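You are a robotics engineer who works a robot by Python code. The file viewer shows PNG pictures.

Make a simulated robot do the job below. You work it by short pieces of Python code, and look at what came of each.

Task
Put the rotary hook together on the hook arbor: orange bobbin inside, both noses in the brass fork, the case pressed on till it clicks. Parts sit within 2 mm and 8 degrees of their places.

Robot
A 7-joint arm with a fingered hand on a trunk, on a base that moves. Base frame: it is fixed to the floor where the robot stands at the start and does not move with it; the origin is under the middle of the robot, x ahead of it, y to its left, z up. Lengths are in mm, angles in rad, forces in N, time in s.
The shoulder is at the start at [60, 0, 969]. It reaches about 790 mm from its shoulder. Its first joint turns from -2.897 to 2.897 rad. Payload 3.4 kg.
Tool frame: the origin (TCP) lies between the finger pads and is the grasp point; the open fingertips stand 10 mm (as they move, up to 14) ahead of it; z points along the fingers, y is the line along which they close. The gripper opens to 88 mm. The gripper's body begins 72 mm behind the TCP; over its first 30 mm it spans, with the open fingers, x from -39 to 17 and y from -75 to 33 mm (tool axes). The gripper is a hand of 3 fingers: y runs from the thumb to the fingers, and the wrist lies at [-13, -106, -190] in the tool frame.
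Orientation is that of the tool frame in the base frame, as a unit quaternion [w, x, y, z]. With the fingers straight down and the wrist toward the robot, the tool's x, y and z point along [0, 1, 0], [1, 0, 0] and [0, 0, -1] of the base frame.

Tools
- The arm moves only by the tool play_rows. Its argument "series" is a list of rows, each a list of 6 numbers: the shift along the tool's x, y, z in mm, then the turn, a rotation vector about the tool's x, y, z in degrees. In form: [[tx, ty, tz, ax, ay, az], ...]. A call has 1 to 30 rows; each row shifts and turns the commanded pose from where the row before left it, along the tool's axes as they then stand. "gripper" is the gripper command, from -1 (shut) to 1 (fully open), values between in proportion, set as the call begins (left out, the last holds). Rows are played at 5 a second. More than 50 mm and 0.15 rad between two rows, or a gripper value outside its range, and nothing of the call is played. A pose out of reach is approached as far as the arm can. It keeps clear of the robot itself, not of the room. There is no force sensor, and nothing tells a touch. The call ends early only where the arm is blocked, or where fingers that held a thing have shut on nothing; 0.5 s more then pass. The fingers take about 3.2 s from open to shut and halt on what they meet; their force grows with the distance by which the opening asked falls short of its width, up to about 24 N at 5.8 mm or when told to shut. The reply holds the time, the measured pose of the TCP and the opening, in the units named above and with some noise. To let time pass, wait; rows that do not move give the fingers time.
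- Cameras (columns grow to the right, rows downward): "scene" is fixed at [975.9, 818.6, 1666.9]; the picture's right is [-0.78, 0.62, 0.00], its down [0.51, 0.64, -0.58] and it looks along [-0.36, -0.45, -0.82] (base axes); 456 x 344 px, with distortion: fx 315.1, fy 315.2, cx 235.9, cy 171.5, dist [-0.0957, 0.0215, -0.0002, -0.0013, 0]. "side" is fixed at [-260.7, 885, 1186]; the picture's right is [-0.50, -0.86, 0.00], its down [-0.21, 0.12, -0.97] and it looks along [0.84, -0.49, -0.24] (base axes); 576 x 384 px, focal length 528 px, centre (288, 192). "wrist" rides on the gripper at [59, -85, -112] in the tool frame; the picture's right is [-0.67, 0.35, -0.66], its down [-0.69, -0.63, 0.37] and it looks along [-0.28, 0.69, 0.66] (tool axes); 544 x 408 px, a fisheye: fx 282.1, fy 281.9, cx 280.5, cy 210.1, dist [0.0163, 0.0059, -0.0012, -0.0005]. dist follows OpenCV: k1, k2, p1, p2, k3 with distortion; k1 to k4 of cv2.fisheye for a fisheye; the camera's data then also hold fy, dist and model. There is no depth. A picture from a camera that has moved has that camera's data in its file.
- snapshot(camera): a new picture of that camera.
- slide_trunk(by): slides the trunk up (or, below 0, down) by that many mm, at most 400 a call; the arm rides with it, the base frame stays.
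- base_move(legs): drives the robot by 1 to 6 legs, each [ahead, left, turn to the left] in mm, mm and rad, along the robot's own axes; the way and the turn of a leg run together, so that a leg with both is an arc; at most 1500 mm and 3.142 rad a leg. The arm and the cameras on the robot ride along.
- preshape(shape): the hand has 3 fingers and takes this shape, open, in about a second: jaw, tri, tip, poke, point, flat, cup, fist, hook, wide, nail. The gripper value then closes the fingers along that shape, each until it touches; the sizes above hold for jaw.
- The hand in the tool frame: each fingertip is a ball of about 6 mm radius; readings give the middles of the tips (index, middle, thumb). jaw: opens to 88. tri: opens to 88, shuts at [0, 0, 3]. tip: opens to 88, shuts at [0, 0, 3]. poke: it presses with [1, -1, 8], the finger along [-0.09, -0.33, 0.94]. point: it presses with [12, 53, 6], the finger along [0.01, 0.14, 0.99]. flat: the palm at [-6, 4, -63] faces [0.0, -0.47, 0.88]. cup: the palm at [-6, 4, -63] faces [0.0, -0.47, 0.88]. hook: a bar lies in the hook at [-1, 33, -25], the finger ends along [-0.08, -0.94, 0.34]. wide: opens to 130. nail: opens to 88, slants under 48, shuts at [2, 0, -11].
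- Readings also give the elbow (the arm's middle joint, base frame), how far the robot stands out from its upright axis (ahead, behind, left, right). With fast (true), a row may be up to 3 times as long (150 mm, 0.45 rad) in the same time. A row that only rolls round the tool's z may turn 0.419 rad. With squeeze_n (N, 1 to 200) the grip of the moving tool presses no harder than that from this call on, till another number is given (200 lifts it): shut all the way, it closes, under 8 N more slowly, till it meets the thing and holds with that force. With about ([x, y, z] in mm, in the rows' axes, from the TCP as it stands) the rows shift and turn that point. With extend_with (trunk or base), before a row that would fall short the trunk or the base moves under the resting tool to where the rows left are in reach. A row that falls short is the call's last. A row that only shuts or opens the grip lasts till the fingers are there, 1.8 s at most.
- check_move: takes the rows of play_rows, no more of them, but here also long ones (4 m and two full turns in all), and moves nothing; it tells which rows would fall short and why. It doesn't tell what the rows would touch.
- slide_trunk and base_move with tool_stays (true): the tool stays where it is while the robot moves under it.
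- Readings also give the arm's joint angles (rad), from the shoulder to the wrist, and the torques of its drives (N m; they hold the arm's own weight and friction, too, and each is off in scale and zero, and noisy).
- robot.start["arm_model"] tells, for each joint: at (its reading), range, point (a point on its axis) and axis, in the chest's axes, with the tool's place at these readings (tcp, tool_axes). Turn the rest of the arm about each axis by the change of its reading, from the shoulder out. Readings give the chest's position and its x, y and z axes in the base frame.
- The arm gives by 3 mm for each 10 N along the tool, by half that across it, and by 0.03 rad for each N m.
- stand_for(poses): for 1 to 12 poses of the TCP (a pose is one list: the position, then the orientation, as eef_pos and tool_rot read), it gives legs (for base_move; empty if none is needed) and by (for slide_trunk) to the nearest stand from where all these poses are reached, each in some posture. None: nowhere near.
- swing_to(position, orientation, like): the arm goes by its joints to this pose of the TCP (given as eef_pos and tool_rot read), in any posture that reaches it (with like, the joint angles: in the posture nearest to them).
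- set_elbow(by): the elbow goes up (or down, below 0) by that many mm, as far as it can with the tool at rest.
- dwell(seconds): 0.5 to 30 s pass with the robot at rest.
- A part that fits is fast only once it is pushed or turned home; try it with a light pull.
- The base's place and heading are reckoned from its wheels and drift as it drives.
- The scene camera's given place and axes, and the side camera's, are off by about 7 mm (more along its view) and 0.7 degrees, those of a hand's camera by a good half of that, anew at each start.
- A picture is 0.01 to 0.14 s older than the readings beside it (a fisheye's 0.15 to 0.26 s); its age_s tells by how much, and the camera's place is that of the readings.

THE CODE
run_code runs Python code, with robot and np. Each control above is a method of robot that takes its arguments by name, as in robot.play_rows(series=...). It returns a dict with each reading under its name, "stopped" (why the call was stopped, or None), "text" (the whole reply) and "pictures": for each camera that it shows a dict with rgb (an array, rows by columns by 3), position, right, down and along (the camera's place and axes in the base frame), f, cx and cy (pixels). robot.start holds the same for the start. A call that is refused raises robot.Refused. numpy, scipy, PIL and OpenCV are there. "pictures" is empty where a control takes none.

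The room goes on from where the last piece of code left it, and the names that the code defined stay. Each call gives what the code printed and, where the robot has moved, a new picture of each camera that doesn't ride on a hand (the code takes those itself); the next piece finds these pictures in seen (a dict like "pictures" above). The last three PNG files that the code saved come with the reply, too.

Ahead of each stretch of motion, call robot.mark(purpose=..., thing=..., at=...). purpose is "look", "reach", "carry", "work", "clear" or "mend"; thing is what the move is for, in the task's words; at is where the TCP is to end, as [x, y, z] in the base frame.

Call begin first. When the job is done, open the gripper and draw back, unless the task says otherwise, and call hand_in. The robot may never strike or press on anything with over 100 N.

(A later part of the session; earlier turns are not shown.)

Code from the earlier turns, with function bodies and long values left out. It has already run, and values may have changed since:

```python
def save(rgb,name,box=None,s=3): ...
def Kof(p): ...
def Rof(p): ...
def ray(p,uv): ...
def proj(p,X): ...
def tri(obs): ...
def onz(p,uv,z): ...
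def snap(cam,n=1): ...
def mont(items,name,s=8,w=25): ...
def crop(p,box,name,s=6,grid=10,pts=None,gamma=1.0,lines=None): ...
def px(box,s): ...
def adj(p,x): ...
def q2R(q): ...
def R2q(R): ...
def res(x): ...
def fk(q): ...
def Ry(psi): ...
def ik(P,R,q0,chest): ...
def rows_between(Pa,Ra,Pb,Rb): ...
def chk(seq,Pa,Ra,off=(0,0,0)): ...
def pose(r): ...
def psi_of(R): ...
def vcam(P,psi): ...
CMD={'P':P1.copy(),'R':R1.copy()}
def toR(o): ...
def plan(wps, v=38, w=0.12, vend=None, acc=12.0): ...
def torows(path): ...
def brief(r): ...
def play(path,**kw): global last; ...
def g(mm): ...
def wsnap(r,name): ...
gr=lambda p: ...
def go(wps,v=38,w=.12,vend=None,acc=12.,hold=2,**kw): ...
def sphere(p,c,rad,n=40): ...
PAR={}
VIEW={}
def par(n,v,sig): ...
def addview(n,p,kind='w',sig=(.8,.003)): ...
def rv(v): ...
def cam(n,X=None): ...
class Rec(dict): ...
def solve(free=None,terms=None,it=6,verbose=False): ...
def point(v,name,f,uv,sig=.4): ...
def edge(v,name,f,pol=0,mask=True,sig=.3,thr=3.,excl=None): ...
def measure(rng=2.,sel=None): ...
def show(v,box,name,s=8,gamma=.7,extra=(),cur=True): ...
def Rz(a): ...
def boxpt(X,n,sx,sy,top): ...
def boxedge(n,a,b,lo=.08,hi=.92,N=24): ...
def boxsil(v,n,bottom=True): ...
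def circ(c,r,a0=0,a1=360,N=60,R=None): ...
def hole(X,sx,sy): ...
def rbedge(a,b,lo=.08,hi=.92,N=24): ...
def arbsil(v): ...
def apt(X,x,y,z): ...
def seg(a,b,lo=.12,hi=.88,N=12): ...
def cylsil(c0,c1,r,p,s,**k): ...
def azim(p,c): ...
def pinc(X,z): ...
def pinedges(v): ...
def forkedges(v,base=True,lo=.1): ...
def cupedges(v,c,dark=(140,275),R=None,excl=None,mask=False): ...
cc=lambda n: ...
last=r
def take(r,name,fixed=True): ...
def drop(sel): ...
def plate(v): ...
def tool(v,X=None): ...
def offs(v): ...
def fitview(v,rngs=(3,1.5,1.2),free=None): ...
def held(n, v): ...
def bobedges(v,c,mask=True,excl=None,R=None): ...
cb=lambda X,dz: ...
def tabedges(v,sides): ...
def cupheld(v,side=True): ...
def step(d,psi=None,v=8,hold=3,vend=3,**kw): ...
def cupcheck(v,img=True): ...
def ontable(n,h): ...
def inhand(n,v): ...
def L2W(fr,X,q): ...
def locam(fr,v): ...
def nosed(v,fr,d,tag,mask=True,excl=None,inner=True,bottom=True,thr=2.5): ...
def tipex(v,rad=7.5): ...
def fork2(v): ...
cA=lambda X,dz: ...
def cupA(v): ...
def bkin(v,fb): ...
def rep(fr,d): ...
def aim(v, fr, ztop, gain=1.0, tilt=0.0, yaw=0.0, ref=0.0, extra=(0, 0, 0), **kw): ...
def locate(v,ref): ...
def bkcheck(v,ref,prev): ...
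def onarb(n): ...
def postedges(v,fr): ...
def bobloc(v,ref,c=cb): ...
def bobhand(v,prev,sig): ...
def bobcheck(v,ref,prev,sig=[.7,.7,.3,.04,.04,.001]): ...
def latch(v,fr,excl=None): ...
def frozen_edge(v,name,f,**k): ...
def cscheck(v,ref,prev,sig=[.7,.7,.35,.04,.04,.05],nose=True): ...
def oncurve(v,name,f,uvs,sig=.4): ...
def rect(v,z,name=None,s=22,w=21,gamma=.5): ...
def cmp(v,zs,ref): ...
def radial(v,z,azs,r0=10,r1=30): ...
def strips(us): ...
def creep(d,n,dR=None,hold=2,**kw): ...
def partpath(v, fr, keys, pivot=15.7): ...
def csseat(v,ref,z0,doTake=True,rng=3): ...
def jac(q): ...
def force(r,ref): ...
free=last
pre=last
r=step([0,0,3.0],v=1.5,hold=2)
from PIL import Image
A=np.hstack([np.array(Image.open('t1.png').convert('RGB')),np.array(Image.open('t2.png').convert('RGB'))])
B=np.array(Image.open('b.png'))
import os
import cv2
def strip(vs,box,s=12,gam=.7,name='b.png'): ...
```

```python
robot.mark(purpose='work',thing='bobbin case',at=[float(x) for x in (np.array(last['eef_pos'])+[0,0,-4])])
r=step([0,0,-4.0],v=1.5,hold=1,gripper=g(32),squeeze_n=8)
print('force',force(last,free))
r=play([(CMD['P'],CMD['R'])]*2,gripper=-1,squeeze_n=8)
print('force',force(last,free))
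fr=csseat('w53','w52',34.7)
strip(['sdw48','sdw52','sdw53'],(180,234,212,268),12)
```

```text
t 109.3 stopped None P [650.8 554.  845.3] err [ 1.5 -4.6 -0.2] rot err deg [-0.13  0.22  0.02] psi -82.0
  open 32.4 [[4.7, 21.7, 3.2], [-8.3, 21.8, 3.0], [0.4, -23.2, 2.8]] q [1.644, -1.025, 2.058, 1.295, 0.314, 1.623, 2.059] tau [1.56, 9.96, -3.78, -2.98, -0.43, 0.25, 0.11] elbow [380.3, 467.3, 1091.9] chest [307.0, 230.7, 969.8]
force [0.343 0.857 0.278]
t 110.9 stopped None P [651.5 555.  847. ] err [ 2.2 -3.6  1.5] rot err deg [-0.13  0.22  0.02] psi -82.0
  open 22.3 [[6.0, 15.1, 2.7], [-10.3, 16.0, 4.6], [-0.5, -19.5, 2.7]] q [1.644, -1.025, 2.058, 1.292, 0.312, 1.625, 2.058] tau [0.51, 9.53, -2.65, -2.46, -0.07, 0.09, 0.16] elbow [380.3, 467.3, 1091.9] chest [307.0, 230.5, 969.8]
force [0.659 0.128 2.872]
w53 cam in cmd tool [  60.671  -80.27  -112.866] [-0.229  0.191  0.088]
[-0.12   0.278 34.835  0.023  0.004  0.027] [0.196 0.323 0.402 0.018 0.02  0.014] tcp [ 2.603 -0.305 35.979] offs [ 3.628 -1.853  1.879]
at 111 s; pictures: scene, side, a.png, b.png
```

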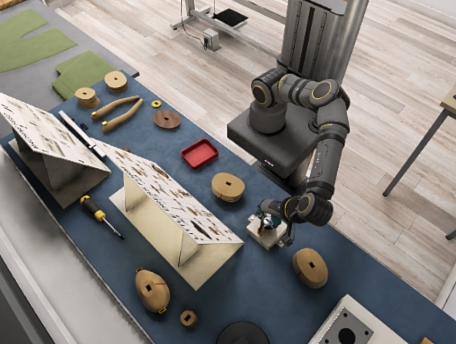

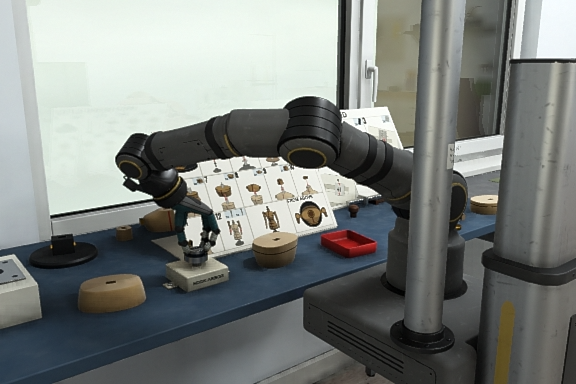

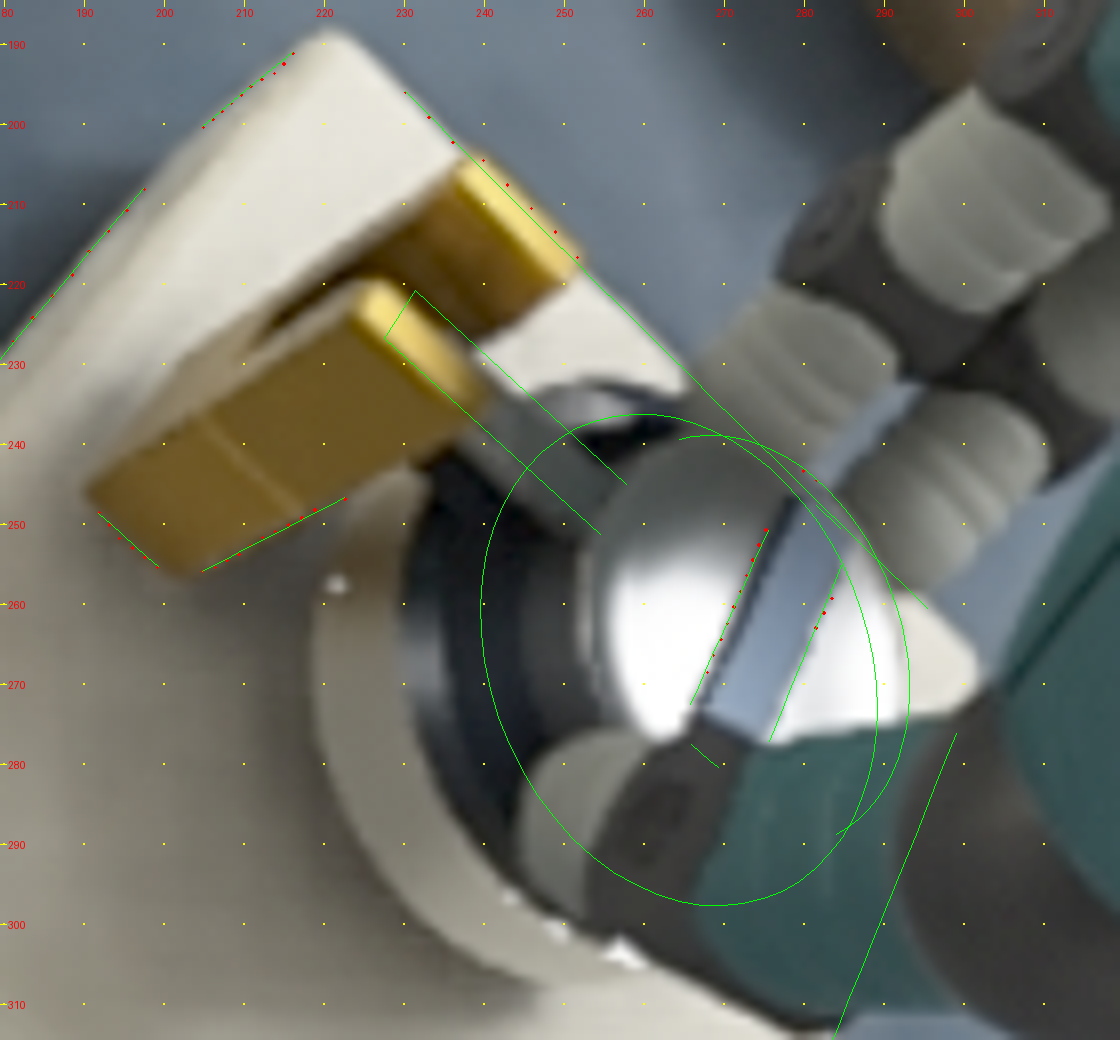

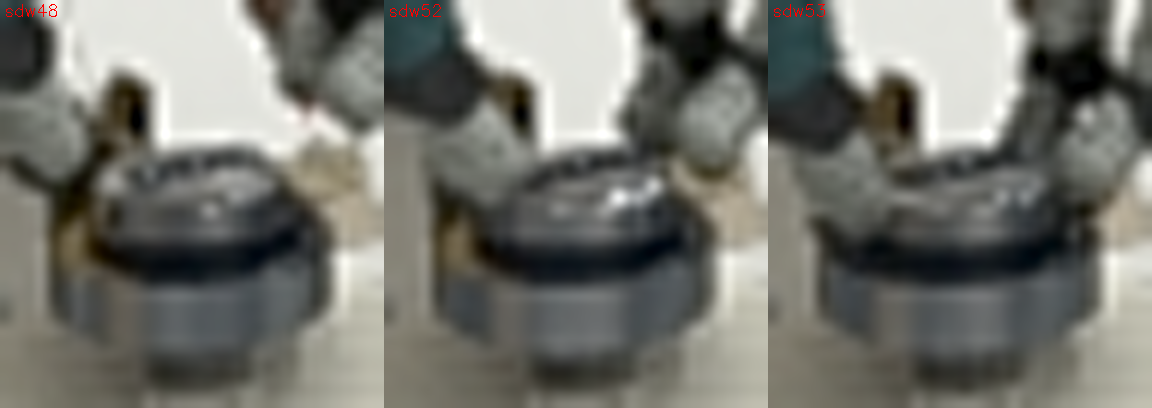

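```python
robot.mark(purpose='work',thing='bobbin case',at=[float(x) for x in (np.array(last['eef_pos'])+[0,0,3.5])])
r=step([0,0,3.5],v=1.5,hold=2)
print('force',force(last,free))
fr=csseat('w54','w53',37.5,rng=4)
strip(['sdw48','sdw53','sdw54'],(180,234,212,268),14)
for v in ['sdw53','sdw54']:
    im=np.asarray(cam(v)['rgb'],float).mean(2)
    print(v,np.round(im[242:268,193:198].mean(1)).astype(int))
```

```text
t 112.0 stopped None P [650.  554.8 849.1] err [ 0.7 -3.8  0.1] rot err deg [-0.13  0.22  0.02] psi -82.0
  open 22.6 [[6.1, 15.2, 4.4], [-8.4, 16.4, 3.6], [-0.7, -20.3, 2.4]] q [1.641, -1.019, 2.053, 1.292, 0.311, 1.632, 2.056] tau [0.57, 10.81, -3.4, -3.25, -0.31, 0.16, 0.13] elbow [381.3, 467.5, 1090.8] chest [307.1, 230.6, 969.8]
force [ 0.708 -0.516 -0.602]
w54 cam in cmd tool [  60.343  -81.528 -114.866] [-0.185  0.224  0.029]
[ 0.107  0.097 39.155  0.019 -0.002  0.031] [0.202 0.323 0.393 0.017 0.017 0.013] tcp [ 1.791 -0.194 39.341] offs [ 2.815 -1.741  1.741]
sdw53 [218 218 221 232 130  50  37  75  72  77  58  60  30   9   8  21  70  63  62  64  67  48  27  25  42  85]
sdw54 [220 223 212  98  51  53  90  54  64  57  62  23   8  11   9  22  73  67  66  69  72  55  28  25  39  82]
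at 112 s; pictures: scene, side, a.png, b.png
```

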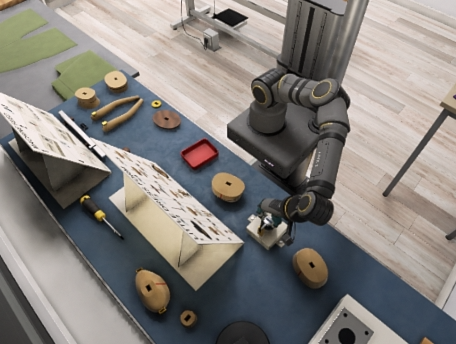

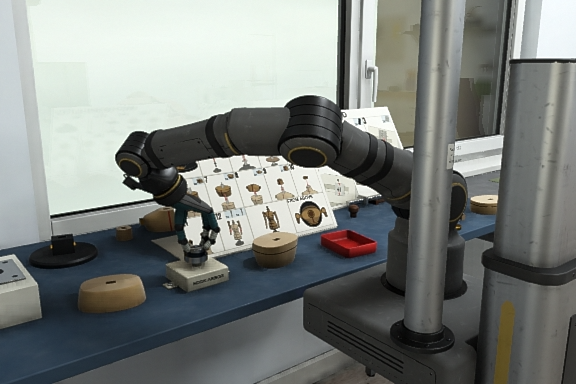

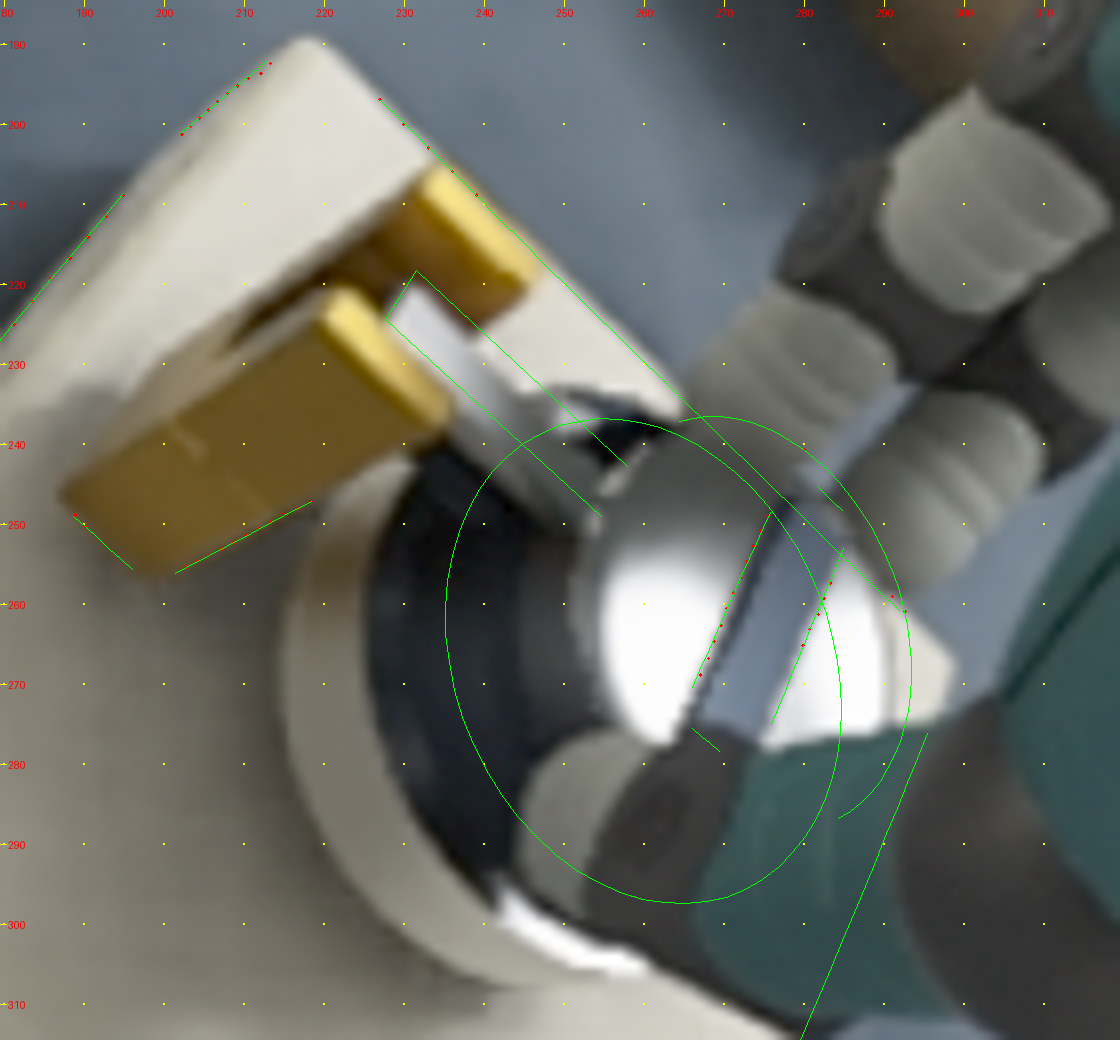

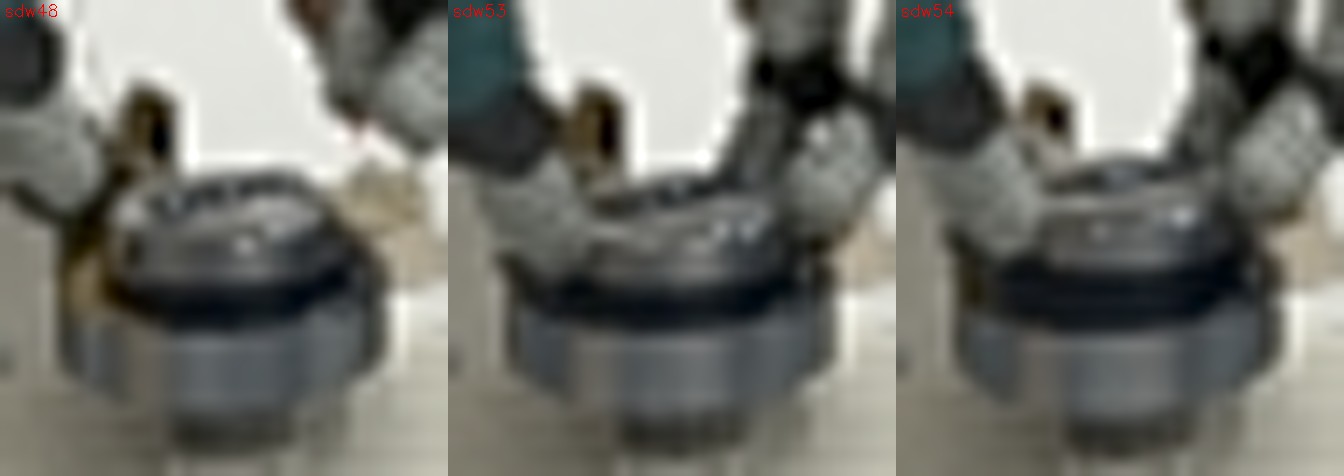

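```python
robot.mark(purpose='work',thing='bobbin case',at=[float(x) for x in (np.array(last['eef_pos'])+[0,0,-4])])
r=step([0,0,-4.0],v=1.5,hold=1)
print('force',force(last,free))
robot.mark(purpose='clear',thing='bobbin case',at=[float(x) for x in (np.array(last['eef_pos'])+[0,0,12])])
P0=CMD['P'].copy();R0_=CMD['R'].copy()
r=play([(P0+[0,0,z],R0_) for z in (0,0,0,.5,2,5,9,12)],gripper=g(42))
print('force',force(last,free))
fr=csseat('w55','w54',34.7)
strip(['sdw44','sdw48','sdw55'],(180,234,212,268),14)
for v in ['sdw44','sdw48','sdw55']:
    im=np.asarray(cam(v)['rgb'],float).mean(2)
    print(v,np.round(im[242:268,193:198].mean(1)).astype(int))
```

```text
t 112.9 stopped None P [650.8 554.4 846.6] err [ 1.5 -4.2  1.6] rot err deg [-0.13  0.22  0.02] psi -82.0
  open 22.6 [[5.8, 15.2, 2.6], [-8.4, 16.4, 3.6], [-0.7, -20.3, 2.4]] q [1.644, -1.025, 2.054, 1.292, 0.314, 1.628, 2.058] tau [1.17, 10.05, -2.86, -3.25, -0.08, -0.1, 0.13] elbow [381.8, 469.0, 1090.4] chest [307.0, 230.5, 969.8]
force [-0.035 -0.889  1.911]
t 116.0 stopped None P [650.3 555.5 858.3] err [ 1.  -3.1  1.3] rot err deg [-0.13  0.22  0.02] psi -82.0
  open 41.5 [[4.2, 26.7, 4.2], [-8.6, 27.0, 3.7], [-0.1, -27.4, 1.7]] q [1.641, -1.011, 2.04, 1.281, 0.307, 1.651, 2.049] tau [1.52, 10.94, -3.95, -3.15, -0.46, 0.2, 0.14] elbow [379.2, 467.8, 1095.3] chest [307.0, 230.6, 969.8]
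force [ 0.233  0.254 -0.936]
w55 cam in cmd tool [  59.805  -82.007 -115.066] [-0.205  0.089  0.163]
[-0.193  0.498 35.353 -0.034 -0.013 -0.001] [0.152 0.294 0.365 0.011 0.014 0.01 ] tcp [ 1.575  0.582 47.022] offs [ 2.599 -0.966  1.422]
sdw44 [219 220 225 182  65  39  64  72  78  44  45  49  22   7   5  22  70  64  63  65  67  45  28  26  44  84]
sdw48 [218 218 222 232 121  46  55  88  71  61  51  54  21   7   5  21  67  61  60  60  62  42  28  25  45  86]
sdw55 [219 219 221 230 140  54  44  77  76 103  74  74  41  13   9  24  78  71  69  71  73  56  28  25  39  82]
at 116 s; pictures: scene, side, a.png, b.png
```

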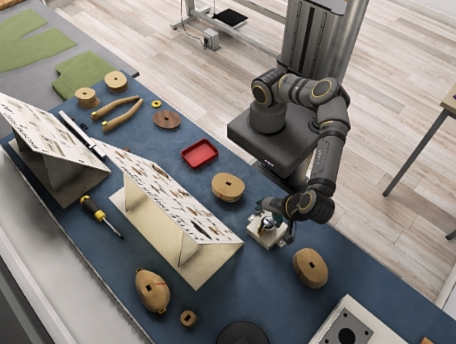

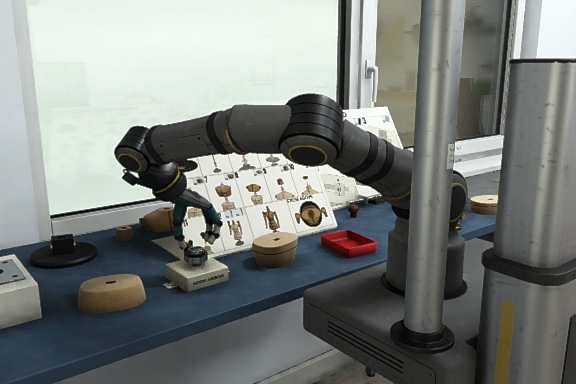

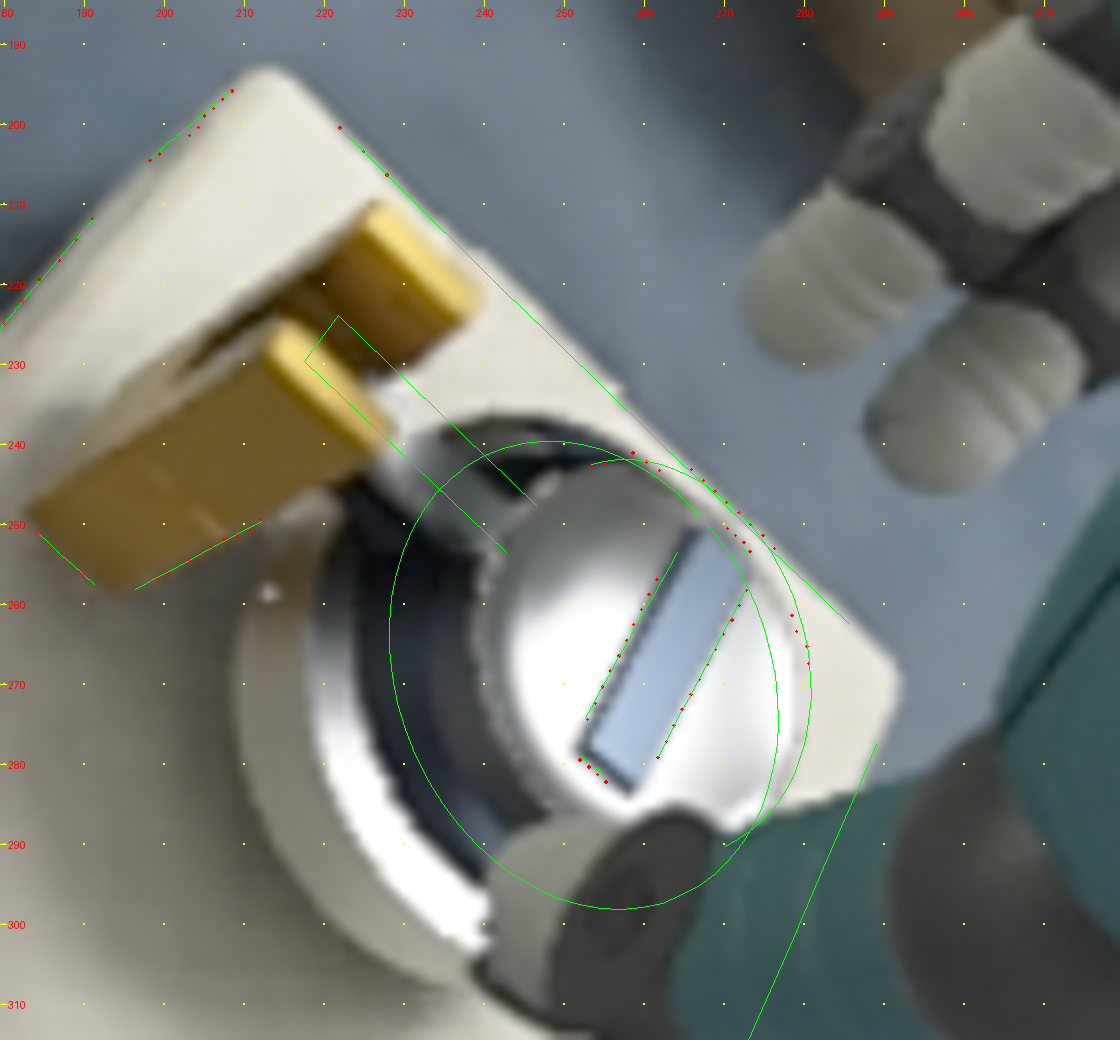

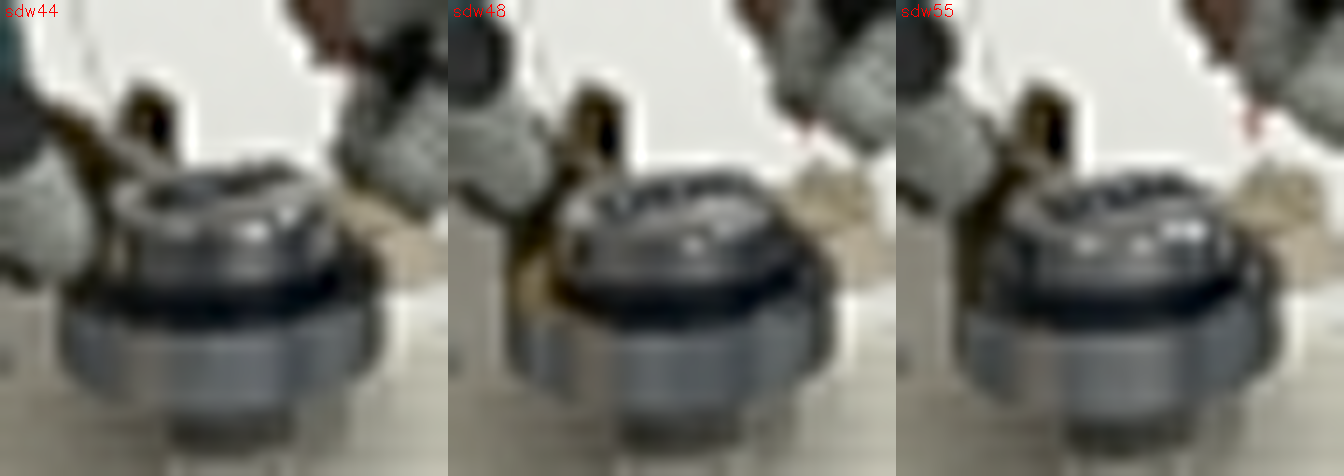

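```python
robot.mark(purpose='clear',thing='rotary hook',at=[600.,560.,960.])
P0=CMD['P'].copy()
wps=[(P0+[0,0,35],-82),(np.array([600.,560.,960.]),-82)]
p=plan(wps,30,.12,None,10.)
print(robot.check_move(series=torows(p))['text'][:400])
r=play(p+[p[-1]]*2)
take(last,'w56')
strip(['sdw44','sdw48','sdw56'],(178,232,214,270),13)
save(cam('w56')['rgb'],'a.png',None,2)
for v in ['sdw44','sdw48','sdw55','sdw56']:
    im=np.asarray(cam(v)['rgb'],float).mean(2)
    print(v,np.round(im[242:268,193:198].mean(1)).astype(int))
s0=robot.start['pictures']['scene']['rgb']
Image.fromarray(cv2.resize(np.hstack([np.asarray(s0,np.uint8),np.asarray(cam('scw56')['rgb']).clip(0,255).astype(np.uint8)]),None,fx=2,fy=2,interpolation=cv2.INTER_CUBIC)).save('c.png')
```

```text
every row is in reach
fingertips at the last pose, as now bent (base frame): [[609.0, 531.0, 958.0], [595.0, 529.0, 958.0], [597.0, 584.0, 960.0]]
t 117.8 stopped None P [600.3 558.3 960.5] err [ 0.3 -1.7  0.5] rot err deg [-0.01  0.11  0.15] psi -81.9
  open 41.8 [[4.2, 26.7, 4.2], [-8.6, 27.0, 3.7], [-0.1, -27.4, 1.7]] q [1.492, -0.831, 1.937, 1.236, 0.201, 1.881, 2.058] tau [1.29, 9.47, -2.94, -3.82, -0.35, 0.18, 0.12] elbow [355.9, 441.1, 1133.8] chest [306.9, 230.6, 969.5]
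w56 cam in cmd tool [  58.769  -83.332 -115.   ] [-0.176  0.071  0.054]
sdw44 [219 220 225 182  65  39  64  72  78  44  45  49  22   7   5  22  70  64  63  65  67  45  28  26  44  84]
sdw48 [218 218 222 232 121  46  55  88  71  61  51  54  21   7   5  21  67  61  60  60  62  42  28  25  45  86]
sdw55 [219 219 221 230 140  54  44  77  76 103  74  74  41  13   9  24  78  71  69  71  73  56  28  25  39  82]
sdw56 [219 219 221 229 149  63  46  84  81 105  75  75  41  13  10  25  79  72  69  71  73  57  28  25  39  82]
at 118 s; pictures: scene, side, b.png, a.png, c.png
```

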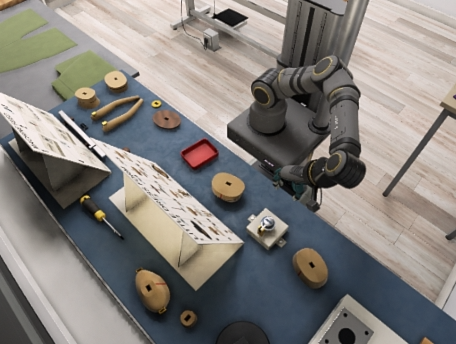

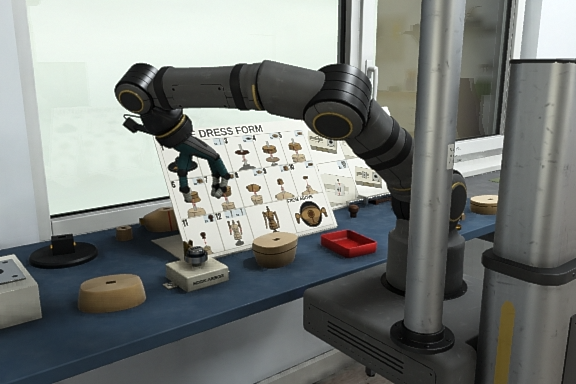

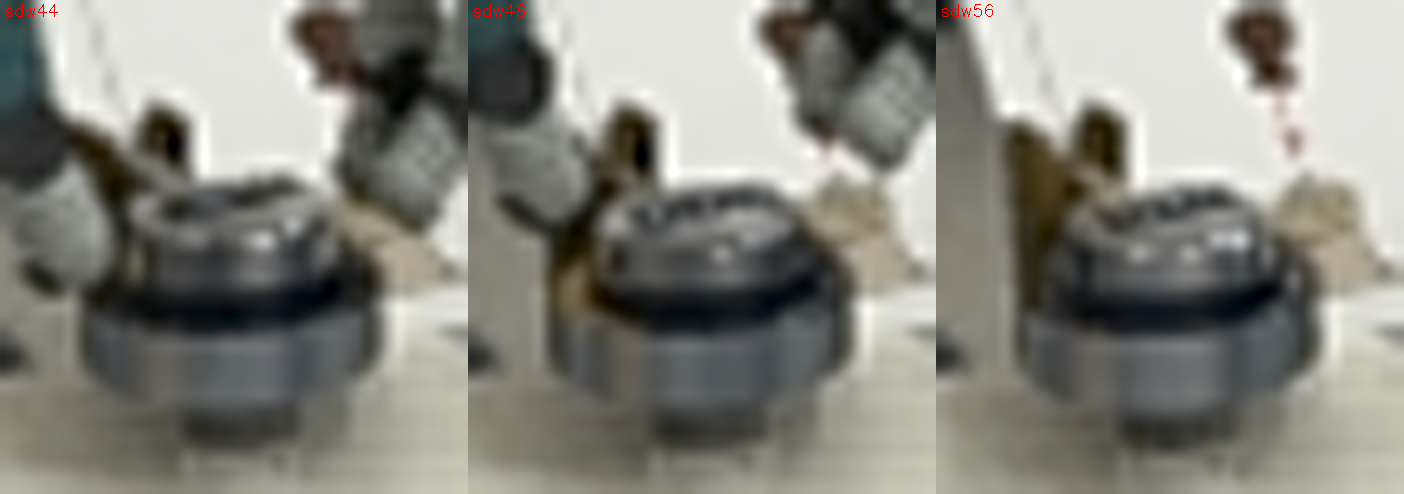

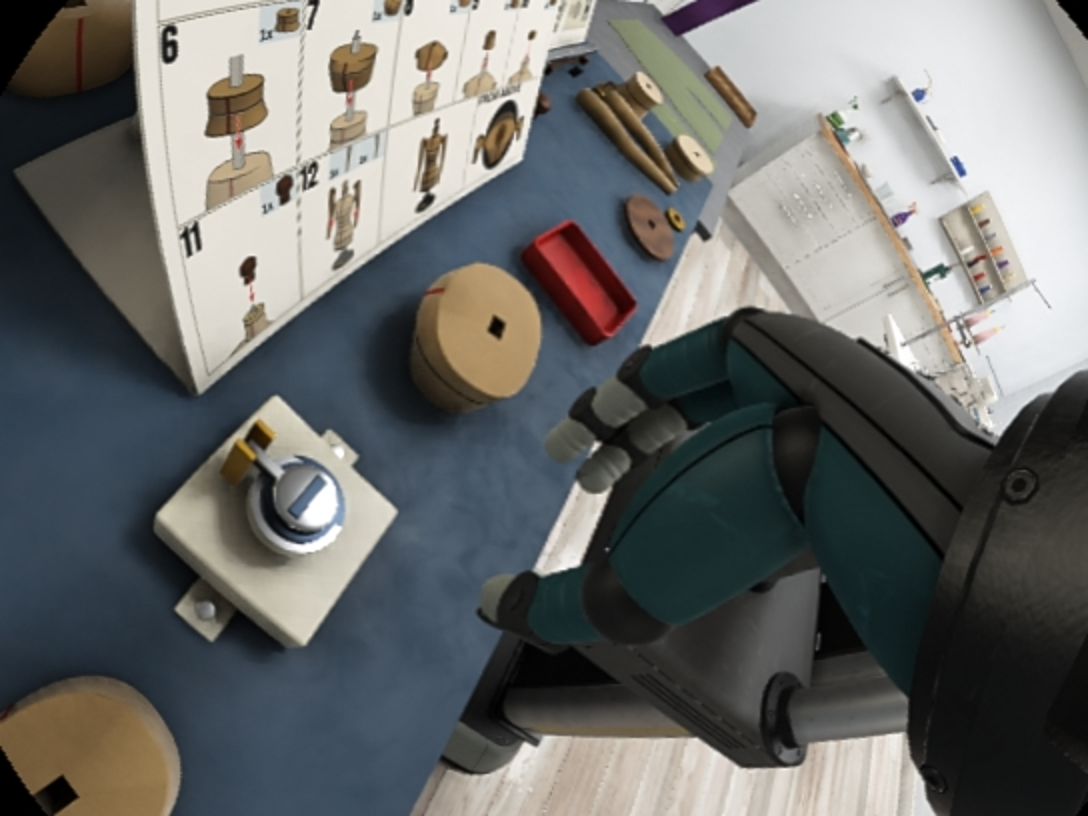

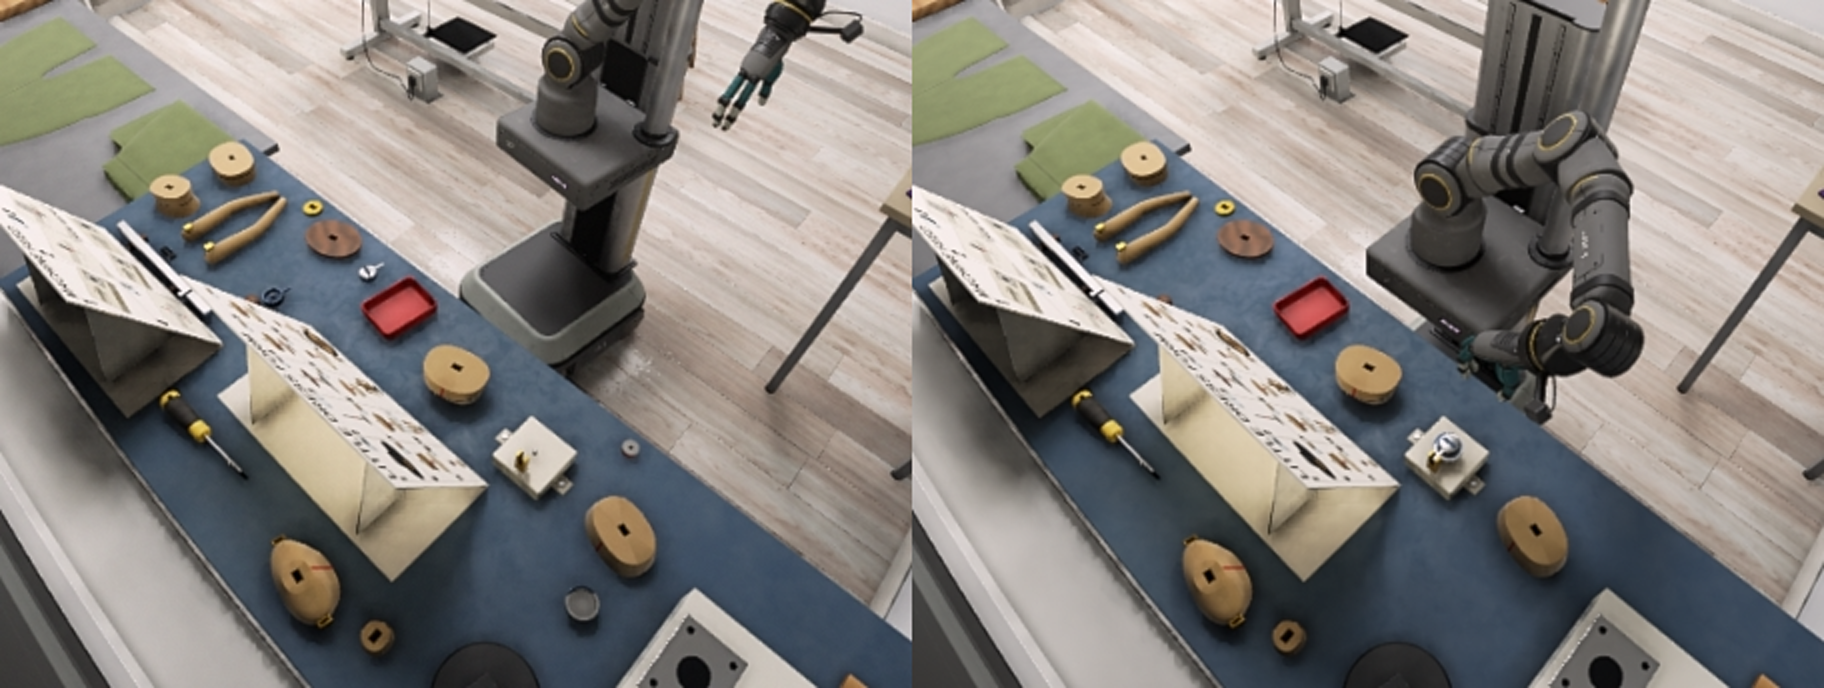

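```python
crop(cam('w56'),(100,200,190,290),'a.png',10,gamma=.6)
print([k for k in VIEW if k.startswith('w')])
vs=[k for k in ('w26','w28','w30','w32') if k in VIEW]
strip(vs,(200,200,320,320),3,.8,'b.png')
crop(cam('w56'),(300,85,355,140),'c.png',12,gamma=.8)
```

```text
['w0', 'w1', 'w2', 'w3', 'w4', 'w5', 'w6', 'w7', 'w8', 'w9', 'w10', 'w11', 'w12', 'w13', 'w14', 'w15', 'w16', 'w17', 'w18', 'w19', 'w20', 'w21', 'w22', 'w23', 'w24', 'w25', 'w26', 'w27', 'w28', 'w29', 'w30', 'w31', 'w32', 'w33', 'w34', 'w35', 'w36', 'w37', 'w38', 'w39', 'w40', 'w41', 'w42', 'w43', 'w44', 'w45', 'w46', 'w47', 'w48', 'w49', 'w50', 'w51', 'w52', 'w53', 'w54', 'w55', 'w56']
at 118 s; pictures: a.png, b.png, c.png
```

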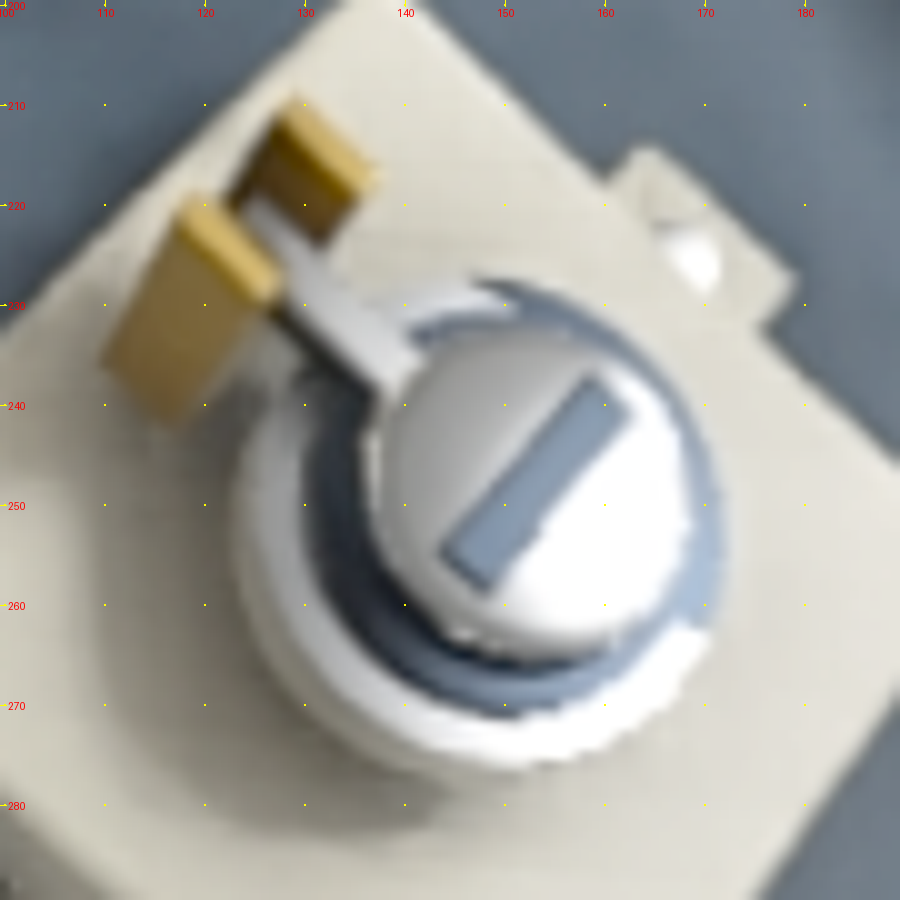

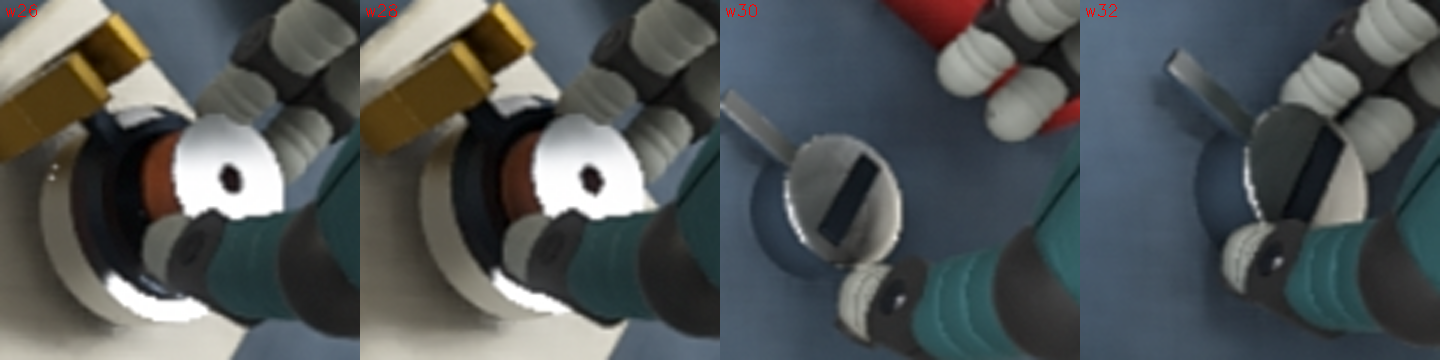

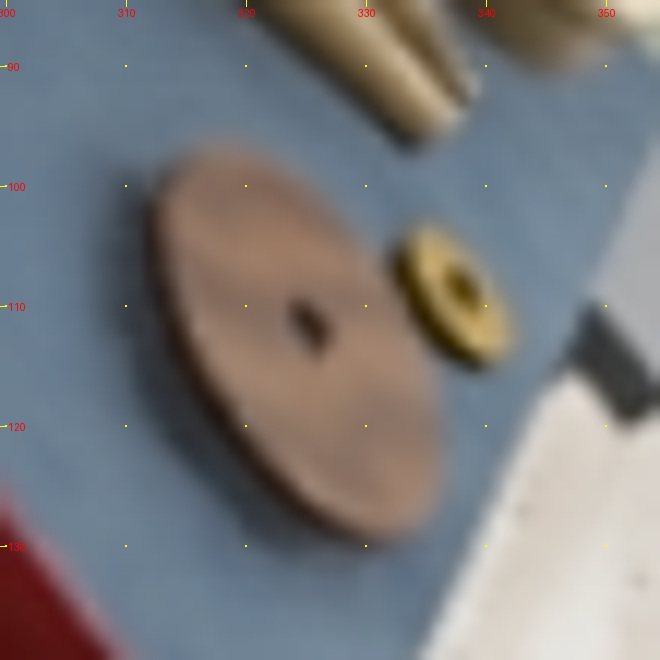

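Request:
hand_in()

```text
Handed in.
```

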